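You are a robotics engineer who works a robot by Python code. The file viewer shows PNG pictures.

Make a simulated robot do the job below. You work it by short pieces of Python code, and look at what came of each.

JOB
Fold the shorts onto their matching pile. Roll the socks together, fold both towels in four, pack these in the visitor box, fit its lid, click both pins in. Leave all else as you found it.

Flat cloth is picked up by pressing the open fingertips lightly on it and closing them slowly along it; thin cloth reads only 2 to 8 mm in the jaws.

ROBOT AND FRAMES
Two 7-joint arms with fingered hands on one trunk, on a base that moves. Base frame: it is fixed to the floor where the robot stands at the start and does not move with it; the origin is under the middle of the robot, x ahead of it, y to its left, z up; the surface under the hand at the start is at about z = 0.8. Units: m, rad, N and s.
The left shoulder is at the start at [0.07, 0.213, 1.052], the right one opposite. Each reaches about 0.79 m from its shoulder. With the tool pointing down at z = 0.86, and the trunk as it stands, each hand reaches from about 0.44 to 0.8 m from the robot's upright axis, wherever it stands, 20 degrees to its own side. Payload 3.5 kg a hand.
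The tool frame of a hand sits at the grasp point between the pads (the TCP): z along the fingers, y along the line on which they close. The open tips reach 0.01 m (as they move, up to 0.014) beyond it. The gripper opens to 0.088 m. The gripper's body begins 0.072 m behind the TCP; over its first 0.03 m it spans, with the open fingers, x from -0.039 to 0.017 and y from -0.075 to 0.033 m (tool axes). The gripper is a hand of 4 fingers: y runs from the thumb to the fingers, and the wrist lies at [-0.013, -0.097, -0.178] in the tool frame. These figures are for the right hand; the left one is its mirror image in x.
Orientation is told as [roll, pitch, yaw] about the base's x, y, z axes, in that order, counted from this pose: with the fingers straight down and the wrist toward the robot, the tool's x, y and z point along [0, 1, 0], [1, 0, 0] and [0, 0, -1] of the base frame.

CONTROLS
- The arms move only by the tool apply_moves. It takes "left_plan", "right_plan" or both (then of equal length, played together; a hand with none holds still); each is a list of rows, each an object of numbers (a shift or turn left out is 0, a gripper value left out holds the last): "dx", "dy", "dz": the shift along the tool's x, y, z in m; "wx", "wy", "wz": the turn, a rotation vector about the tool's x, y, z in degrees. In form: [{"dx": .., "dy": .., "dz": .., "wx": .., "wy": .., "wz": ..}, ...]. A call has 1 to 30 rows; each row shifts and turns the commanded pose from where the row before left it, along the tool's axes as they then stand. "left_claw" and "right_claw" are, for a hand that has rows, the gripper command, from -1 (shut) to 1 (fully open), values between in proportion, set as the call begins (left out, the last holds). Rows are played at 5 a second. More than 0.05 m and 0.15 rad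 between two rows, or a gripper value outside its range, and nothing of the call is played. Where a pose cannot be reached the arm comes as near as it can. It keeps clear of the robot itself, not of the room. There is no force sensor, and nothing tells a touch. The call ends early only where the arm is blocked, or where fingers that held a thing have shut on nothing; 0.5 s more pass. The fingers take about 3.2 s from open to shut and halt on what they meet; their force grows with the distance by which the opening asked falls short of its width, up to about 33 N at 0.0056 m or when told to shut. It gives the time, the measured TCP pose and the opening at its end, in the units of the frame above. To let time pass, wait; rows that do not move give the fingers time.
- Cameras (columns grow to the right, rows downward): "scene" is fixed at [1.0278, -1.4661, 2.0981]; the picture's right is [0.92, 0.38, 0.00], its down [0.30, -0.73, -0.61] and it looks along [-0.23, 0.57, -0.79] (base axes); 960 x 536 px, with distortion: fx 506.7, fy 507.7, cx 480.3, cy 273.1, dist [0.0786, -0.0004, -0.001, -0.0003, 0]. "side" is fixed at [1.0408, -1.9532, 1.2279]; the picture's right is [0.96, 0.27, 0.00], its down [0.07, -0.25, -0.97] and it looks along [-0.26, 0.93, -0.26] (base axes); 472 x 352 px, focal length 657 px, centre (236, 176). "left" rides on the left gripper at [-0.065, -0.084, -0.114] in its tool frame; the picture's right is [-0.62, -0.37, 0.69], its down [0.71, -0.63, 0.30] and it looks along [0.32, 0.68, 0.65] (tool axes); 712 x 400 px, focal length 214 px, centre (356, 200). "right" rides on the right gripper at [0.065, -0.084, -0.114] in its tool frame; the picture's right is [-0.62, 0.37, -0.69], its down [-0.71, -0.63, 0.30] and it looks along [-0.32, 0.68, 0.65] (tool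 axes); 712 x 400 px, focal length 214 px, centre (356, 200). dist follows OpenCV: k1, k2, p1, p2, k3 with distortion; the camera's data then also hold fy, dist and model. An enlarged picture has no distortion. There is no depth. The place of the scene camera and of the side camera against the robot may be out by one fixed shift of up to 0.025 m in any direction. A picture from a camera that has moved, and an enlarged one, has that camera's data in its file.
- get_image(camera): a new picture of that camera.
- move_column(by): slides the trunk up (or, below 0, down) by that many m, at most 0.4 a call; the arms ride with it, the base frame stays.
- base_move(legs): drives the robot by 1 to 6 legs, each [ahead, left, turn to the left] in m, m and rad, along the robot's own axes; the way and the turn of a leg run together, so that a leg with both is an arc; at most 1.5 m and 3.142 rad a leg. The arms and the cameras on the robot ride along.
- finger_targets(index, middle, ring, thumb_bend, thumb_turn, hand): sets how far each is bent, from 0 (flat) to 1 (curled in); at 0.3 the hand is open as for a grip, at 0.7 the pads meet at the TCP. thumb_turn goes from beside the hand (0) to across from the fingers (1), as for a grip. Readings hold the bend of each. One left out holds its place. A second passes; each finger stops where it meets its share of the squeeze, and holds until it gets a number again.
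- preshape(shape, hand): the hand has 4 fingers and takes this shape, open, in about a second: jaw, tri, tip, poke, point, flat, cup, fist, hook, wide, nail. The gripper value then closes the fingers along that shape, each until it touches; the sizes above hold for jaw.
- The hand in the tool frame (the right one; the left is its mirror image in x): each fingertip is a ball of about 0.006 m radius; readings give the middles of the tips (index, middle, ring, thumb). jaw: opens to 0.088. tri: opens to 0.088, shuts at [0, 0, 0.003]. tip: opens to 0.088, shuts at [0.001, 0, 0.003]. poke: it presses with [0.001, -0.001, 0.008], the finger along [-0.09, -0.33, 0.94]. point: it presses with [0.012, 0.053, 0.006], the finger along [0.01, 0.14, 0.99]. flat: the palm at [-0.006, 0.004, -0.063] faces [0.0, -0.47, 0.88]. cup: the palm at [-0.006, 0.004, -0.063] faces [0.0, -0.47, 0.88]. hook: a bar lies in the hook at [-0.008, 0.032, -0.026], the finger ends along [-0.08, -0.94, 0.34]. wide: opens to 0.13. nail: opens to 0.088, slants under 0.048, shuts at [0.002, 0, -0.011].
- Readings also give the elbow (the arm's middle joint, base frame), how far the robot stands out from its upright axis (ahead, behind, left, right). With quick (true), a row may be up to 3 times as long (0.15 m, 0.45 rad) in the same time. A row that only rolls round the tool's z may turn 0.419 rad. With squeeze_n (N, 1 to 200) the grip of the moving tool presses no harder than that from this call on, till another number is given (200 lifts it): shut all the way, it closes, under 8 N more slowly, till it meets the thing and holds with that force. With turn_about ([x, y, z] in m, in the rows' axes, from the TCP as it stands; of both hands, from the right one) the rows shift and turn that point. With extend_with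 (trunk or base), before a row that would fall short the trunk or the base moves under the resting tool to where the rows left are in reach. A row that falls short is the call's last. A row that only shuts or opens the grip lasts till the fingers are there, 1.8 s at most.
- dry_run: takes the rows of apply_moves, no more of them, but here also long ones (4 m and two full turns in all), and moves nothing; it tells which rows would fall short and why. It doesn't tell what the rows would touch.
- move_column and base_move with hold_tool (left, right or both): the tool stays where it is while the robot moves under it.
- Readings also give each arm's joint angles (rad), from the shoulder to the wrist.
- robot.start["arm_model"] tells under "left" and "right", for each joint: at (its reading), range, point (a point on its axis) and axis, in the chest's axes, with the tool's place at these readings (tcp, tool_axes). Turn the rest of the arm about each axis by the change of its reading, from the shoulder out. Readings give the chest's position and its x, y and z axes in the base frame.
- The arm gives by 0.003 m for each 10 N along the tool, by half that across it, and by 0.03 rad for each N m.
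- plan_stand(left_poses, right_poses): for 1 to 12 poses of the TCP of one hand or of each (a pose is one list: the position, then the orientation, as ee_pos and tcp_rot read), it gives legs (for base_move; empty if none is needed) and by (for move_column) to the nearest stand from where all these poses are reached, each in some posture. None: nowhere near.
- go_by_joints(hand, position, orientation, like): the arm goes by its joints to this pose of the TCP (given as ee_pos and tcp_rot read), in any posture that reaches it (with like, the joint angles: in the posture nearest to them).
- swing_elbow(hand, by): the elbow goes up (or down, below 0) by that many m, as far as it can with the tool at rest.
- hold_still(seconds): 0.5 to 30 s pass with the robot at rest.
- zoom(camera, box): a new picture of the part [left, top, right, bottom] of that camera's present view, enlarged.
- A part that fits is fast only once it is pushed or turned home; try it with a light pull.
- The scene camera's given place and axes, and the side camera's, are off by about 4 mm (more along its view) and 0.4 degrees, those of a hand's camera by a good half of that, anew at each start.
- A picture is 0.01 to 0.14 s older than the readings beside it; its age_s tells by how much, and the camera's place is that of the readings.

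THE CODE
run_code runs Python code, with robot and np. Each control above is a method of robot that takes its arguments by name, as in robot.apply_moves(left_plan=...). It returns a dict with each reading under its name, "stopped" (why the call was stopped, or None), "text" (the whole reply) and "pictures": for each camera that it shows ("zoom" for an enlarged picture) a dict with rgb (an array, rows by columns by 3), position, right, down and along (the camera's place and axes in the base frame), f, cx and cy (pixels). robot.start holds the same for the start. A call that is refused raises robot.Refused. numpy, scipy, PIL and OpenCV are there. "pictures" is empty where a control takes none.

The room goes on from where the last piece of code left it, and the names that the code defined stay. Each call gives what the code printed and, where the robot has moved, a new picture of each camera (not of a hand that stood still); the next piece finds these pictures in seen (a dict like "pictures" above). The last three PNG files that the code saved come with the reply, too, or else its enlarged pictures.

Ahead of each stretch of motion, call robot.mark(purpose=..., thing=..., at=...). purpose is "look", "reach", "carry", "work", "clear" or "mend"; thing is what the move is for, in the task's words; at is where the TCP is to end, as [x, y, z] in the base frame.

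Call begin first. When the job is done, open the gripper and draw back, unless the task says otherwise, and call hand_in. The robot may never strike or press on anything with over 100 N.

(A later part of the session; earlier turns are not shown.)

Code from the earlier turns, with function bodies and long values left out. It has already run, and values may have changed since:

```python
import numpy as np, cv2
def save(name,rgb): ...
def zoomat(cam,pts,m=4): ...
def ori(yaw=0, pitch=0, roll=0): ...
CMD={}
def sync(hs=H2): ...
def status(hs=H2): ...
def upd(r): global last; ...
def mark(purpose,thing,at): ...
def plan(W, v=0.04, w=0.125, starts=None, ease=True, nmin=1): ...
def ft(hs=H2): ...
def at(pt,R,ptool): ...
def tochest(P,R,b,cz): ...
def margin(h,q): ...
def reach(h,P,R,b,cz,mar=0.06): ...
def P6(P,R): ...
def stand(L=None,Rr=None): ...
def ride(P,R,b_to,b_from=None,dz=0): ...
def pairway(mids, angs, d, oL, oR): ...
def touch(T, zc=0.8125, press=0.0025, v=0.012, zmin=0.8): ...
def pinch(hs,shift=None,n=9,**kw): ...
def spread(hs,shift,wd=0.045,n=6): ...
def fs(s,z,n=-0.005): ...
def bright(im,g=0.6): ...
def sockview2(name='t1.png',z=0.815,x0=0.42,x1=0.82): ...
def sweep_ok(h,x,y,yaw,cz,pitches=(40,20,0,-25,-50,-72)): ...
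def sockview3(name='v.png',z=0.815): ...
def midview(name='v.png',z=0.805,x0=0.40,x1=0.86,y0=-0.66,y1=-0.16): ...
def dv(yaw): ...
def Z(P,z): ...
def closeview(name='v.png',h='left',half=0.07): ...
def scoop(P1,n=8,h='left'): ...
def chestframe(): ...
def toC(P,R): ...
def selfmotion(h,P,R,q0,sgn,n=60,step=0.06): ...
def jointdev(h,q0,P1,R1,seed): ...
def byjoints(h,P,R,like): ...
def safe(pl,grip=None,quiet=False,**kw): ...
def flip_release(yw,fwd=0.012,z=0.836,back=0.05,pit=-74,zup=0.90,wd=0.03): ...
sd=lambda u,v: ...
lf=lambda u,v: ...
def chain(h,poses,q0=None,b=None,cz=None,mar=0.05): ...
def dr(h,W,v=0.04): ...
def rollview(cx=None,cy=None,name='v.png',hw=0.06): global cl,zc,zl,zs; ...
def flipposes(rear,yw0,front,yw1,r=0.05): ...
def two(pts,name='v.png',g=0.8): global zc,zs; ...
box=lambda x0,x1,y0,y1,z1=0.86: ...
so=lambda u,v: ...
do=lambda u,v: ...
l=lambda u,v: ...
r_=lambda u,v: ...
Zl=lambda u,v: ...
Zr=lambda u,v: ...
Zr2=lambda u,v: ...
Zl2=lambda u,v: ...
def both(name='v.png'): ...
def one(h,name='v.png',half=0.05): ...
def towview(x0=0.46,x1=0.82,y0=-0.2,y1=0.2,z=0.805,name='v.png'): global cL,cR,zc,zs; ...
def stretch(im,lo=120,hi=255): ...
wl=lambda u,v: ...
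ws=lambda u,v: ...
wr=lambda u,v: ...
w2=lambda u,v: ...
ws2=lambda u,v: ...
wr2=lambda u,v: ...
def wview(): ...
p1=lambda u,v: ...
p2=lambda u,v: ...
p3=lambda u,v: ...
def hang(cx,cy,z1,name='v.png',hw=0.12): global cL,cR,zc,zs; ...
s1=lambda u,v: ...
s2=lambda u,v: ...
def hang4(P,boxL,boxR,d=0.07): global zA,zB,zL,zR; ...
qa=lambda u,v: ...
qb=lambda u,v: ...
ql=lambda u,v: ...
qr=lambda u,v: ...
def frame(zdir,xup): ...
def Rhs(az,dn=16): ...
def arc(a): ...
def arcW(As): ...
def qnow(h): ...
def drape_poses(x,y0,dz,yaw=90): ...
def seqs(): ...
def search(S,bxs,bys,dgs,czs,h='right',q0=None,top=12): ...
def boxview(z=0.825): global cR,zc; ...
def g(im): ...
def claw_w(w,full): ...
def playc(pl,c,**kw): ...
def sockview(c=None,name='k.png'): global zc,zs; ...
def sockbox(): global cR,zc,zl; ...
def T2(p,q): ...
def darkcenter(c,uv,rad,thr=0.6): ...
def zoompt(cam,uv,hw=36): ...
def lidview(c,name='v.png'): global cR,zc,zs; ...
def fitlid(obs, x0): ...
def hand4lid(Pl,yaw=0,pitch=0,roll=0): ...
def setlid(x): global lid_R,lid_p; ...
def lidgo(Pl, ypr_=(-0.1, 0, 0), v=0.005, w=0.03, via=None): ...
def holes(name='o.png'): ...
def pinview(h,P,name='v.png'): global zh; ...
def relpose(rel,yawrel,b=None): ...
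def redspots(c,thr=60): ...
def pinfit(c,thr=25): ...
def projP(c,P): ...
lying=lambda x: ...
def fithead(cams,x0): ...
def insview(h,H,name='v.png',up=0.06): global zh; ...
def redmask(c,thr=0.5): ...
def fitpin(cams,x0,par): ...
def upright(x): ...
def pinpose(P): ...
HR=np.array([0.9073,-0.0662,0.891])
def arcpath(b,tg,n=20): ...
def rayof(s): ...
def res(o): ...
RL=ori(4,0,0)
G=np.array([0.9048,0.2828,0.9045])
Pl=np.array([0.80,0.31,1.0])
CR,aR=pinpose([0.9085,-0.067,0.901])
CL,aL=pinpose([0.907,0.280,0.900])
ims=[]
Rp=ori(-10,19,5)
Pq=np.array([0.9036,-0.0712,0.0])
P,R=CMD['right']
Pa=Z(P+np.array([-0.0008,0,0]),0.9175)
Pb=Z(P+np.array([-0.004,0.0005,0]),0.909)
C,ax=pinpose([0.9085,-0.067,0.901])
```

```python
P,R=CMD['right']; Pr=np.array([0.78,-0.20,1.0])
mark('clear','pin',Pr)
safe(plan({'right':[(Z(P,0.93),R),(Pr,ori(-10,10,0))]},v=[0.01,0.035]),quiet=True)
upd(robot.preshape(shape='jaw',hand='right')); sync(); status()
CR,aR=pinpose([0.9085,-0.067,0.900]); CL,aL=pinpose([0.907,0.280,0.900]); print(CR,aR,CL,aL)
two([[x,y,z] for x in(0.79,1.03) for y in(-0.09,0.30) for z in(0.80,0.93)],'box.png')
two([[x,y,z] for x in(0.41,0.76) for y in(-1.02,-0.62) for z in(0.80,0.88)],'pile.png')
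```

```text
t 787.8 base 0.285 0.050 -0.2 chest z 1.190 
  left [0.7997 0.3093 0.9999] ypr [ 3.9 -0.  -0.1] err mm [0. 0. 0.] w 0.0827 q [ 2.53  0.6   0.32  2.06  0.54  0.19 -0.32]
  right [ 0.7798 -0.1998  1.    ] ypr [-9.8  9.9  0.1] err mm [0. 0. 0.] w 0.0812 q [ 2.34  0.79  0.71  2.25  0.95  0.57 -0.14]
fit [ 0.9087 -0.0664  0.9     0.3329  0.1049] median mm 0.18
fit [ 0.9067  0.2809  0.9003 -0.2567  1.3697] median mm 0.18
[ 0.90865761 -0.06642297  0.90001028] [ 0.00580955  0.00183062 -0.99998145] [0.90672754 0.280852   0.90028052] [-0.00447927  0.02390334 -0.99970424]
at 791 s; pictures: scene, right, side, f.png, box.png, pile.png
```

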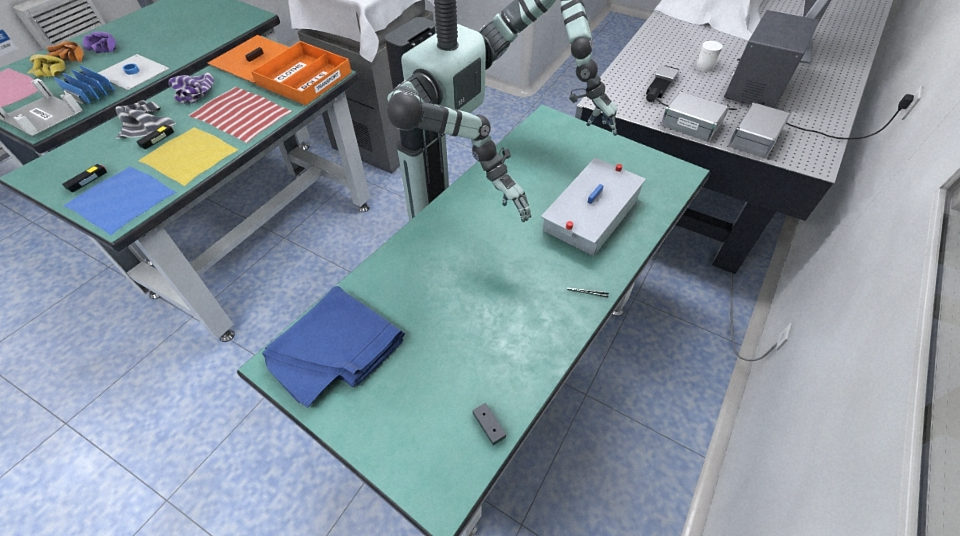

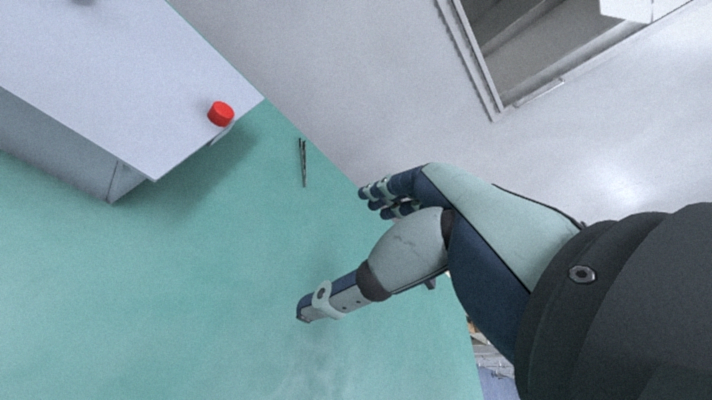

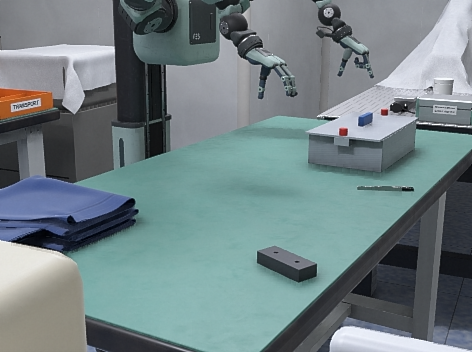

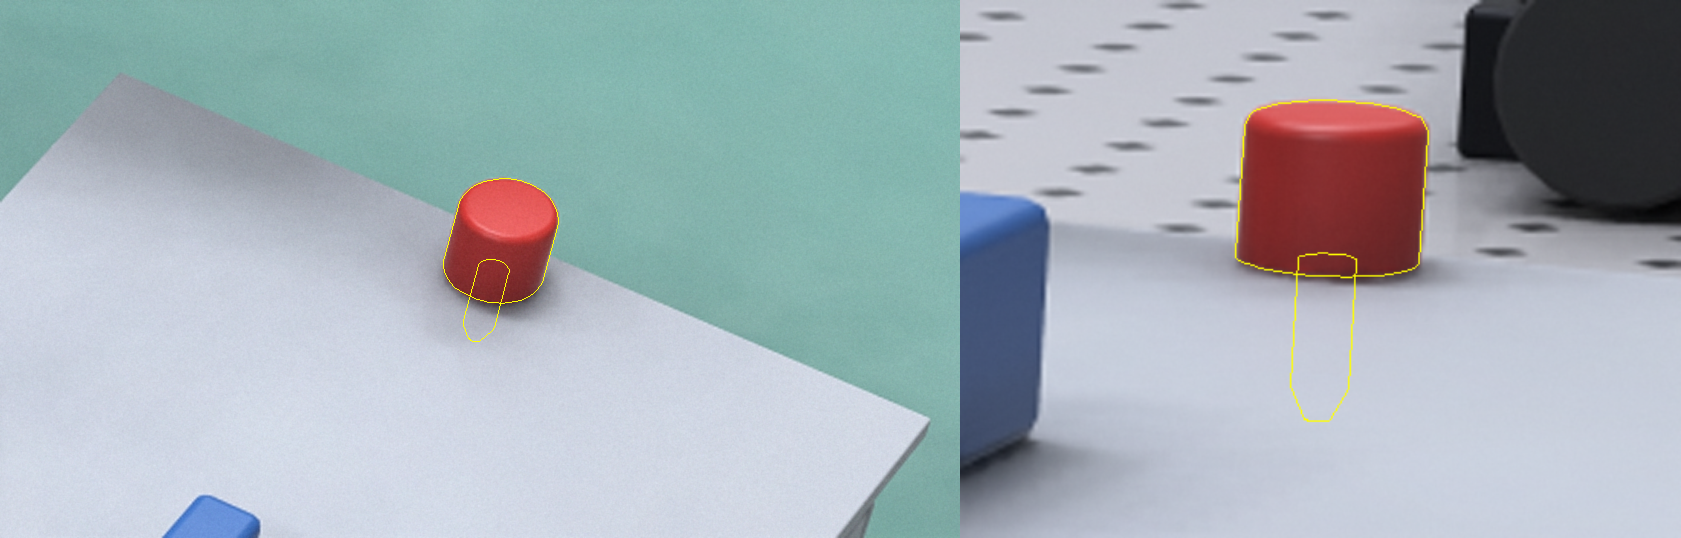

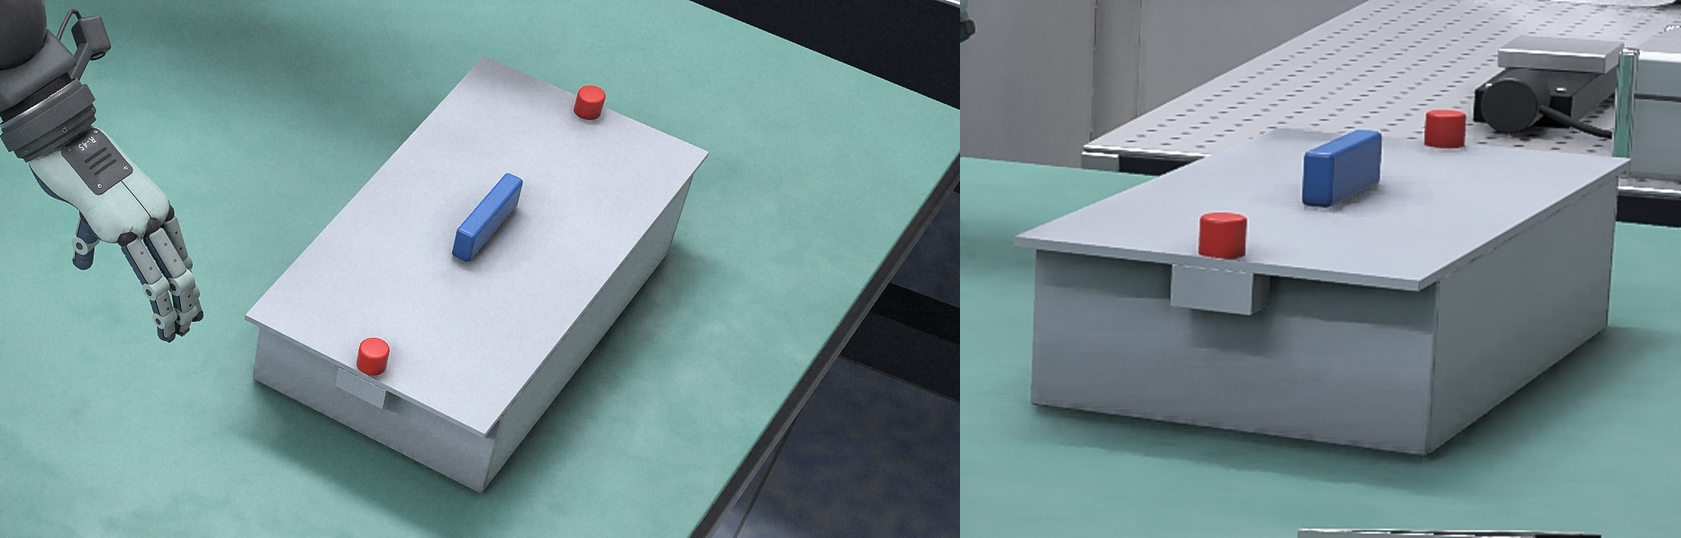

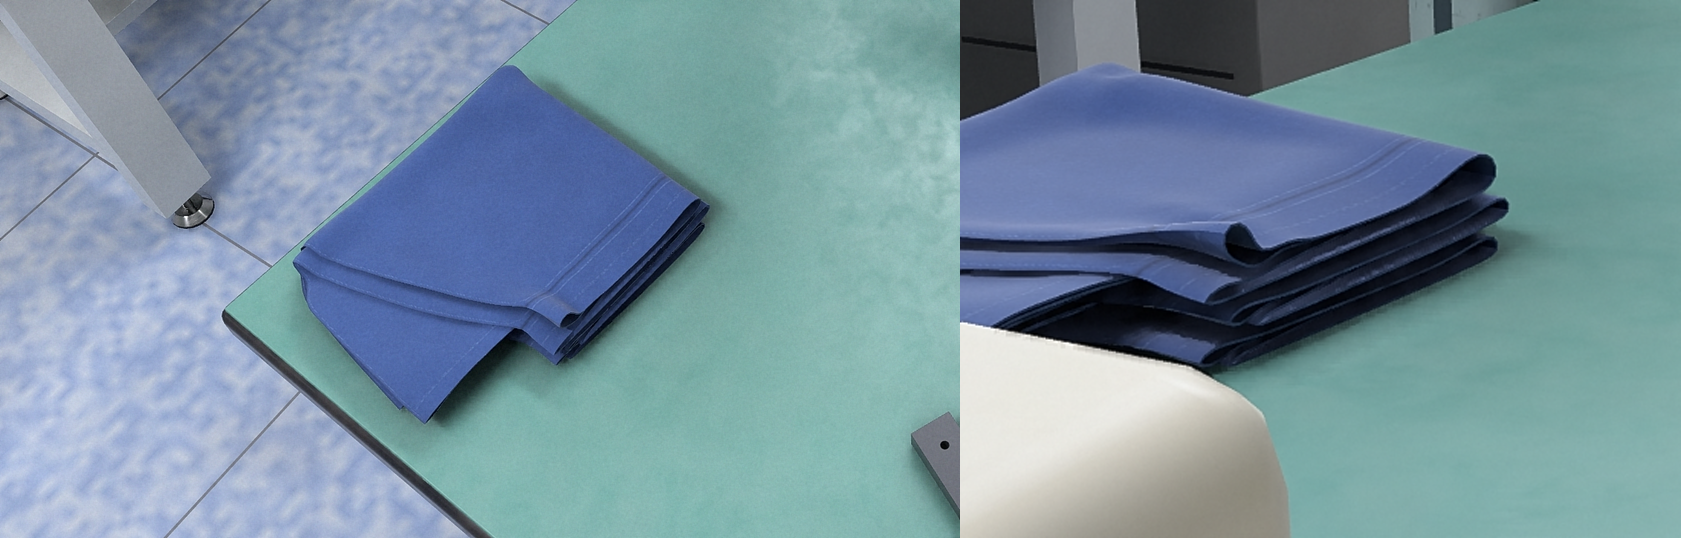

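```python
a=robot.start['pictures']['scene']['rgb']; b=robot.get_image(camera='scene')['pictures']['scene']['rgb']
d=cv2.GaussianBlur(np.abs(a.astype(np.float32)/a.mean()-b.astype(np.float32)/b.mean()).max(2),(3,3),0)
save('ab.png',np.vstack([a,b])); save('d.png',np.dstack([np.clip(d*400,0,255).astype(np.uint8)]*3))
```

```text
at 793 s; pictures: ab.png, d.png
```

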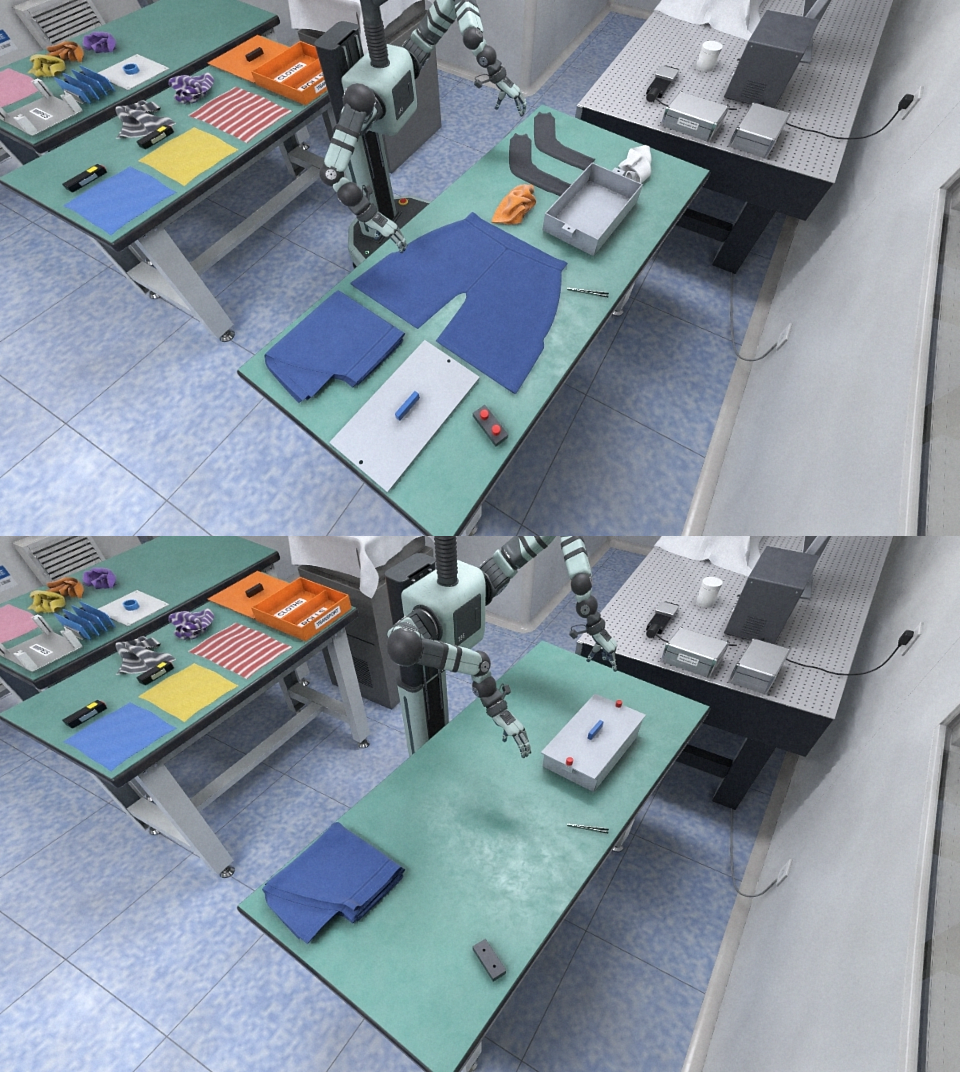

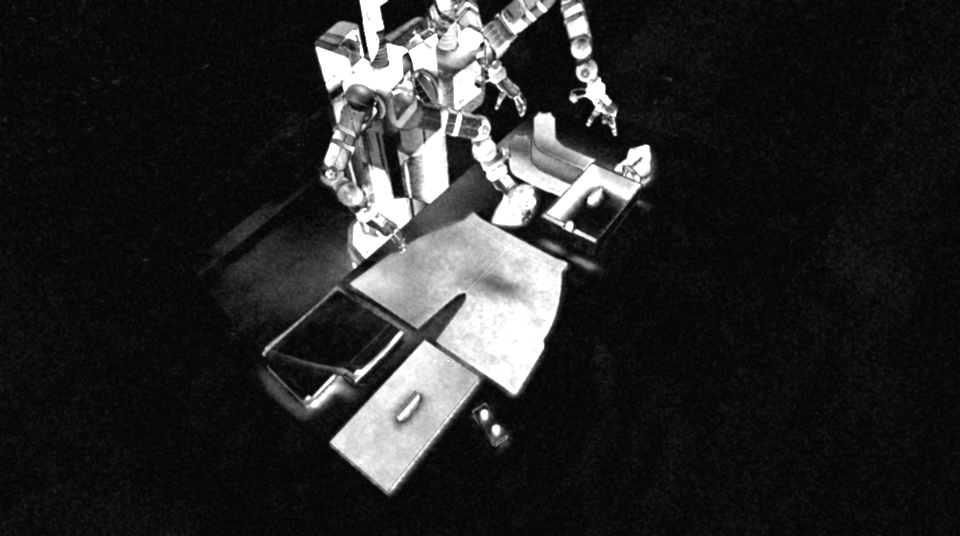

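Request:
hand_in()

```text
Handed in.
```

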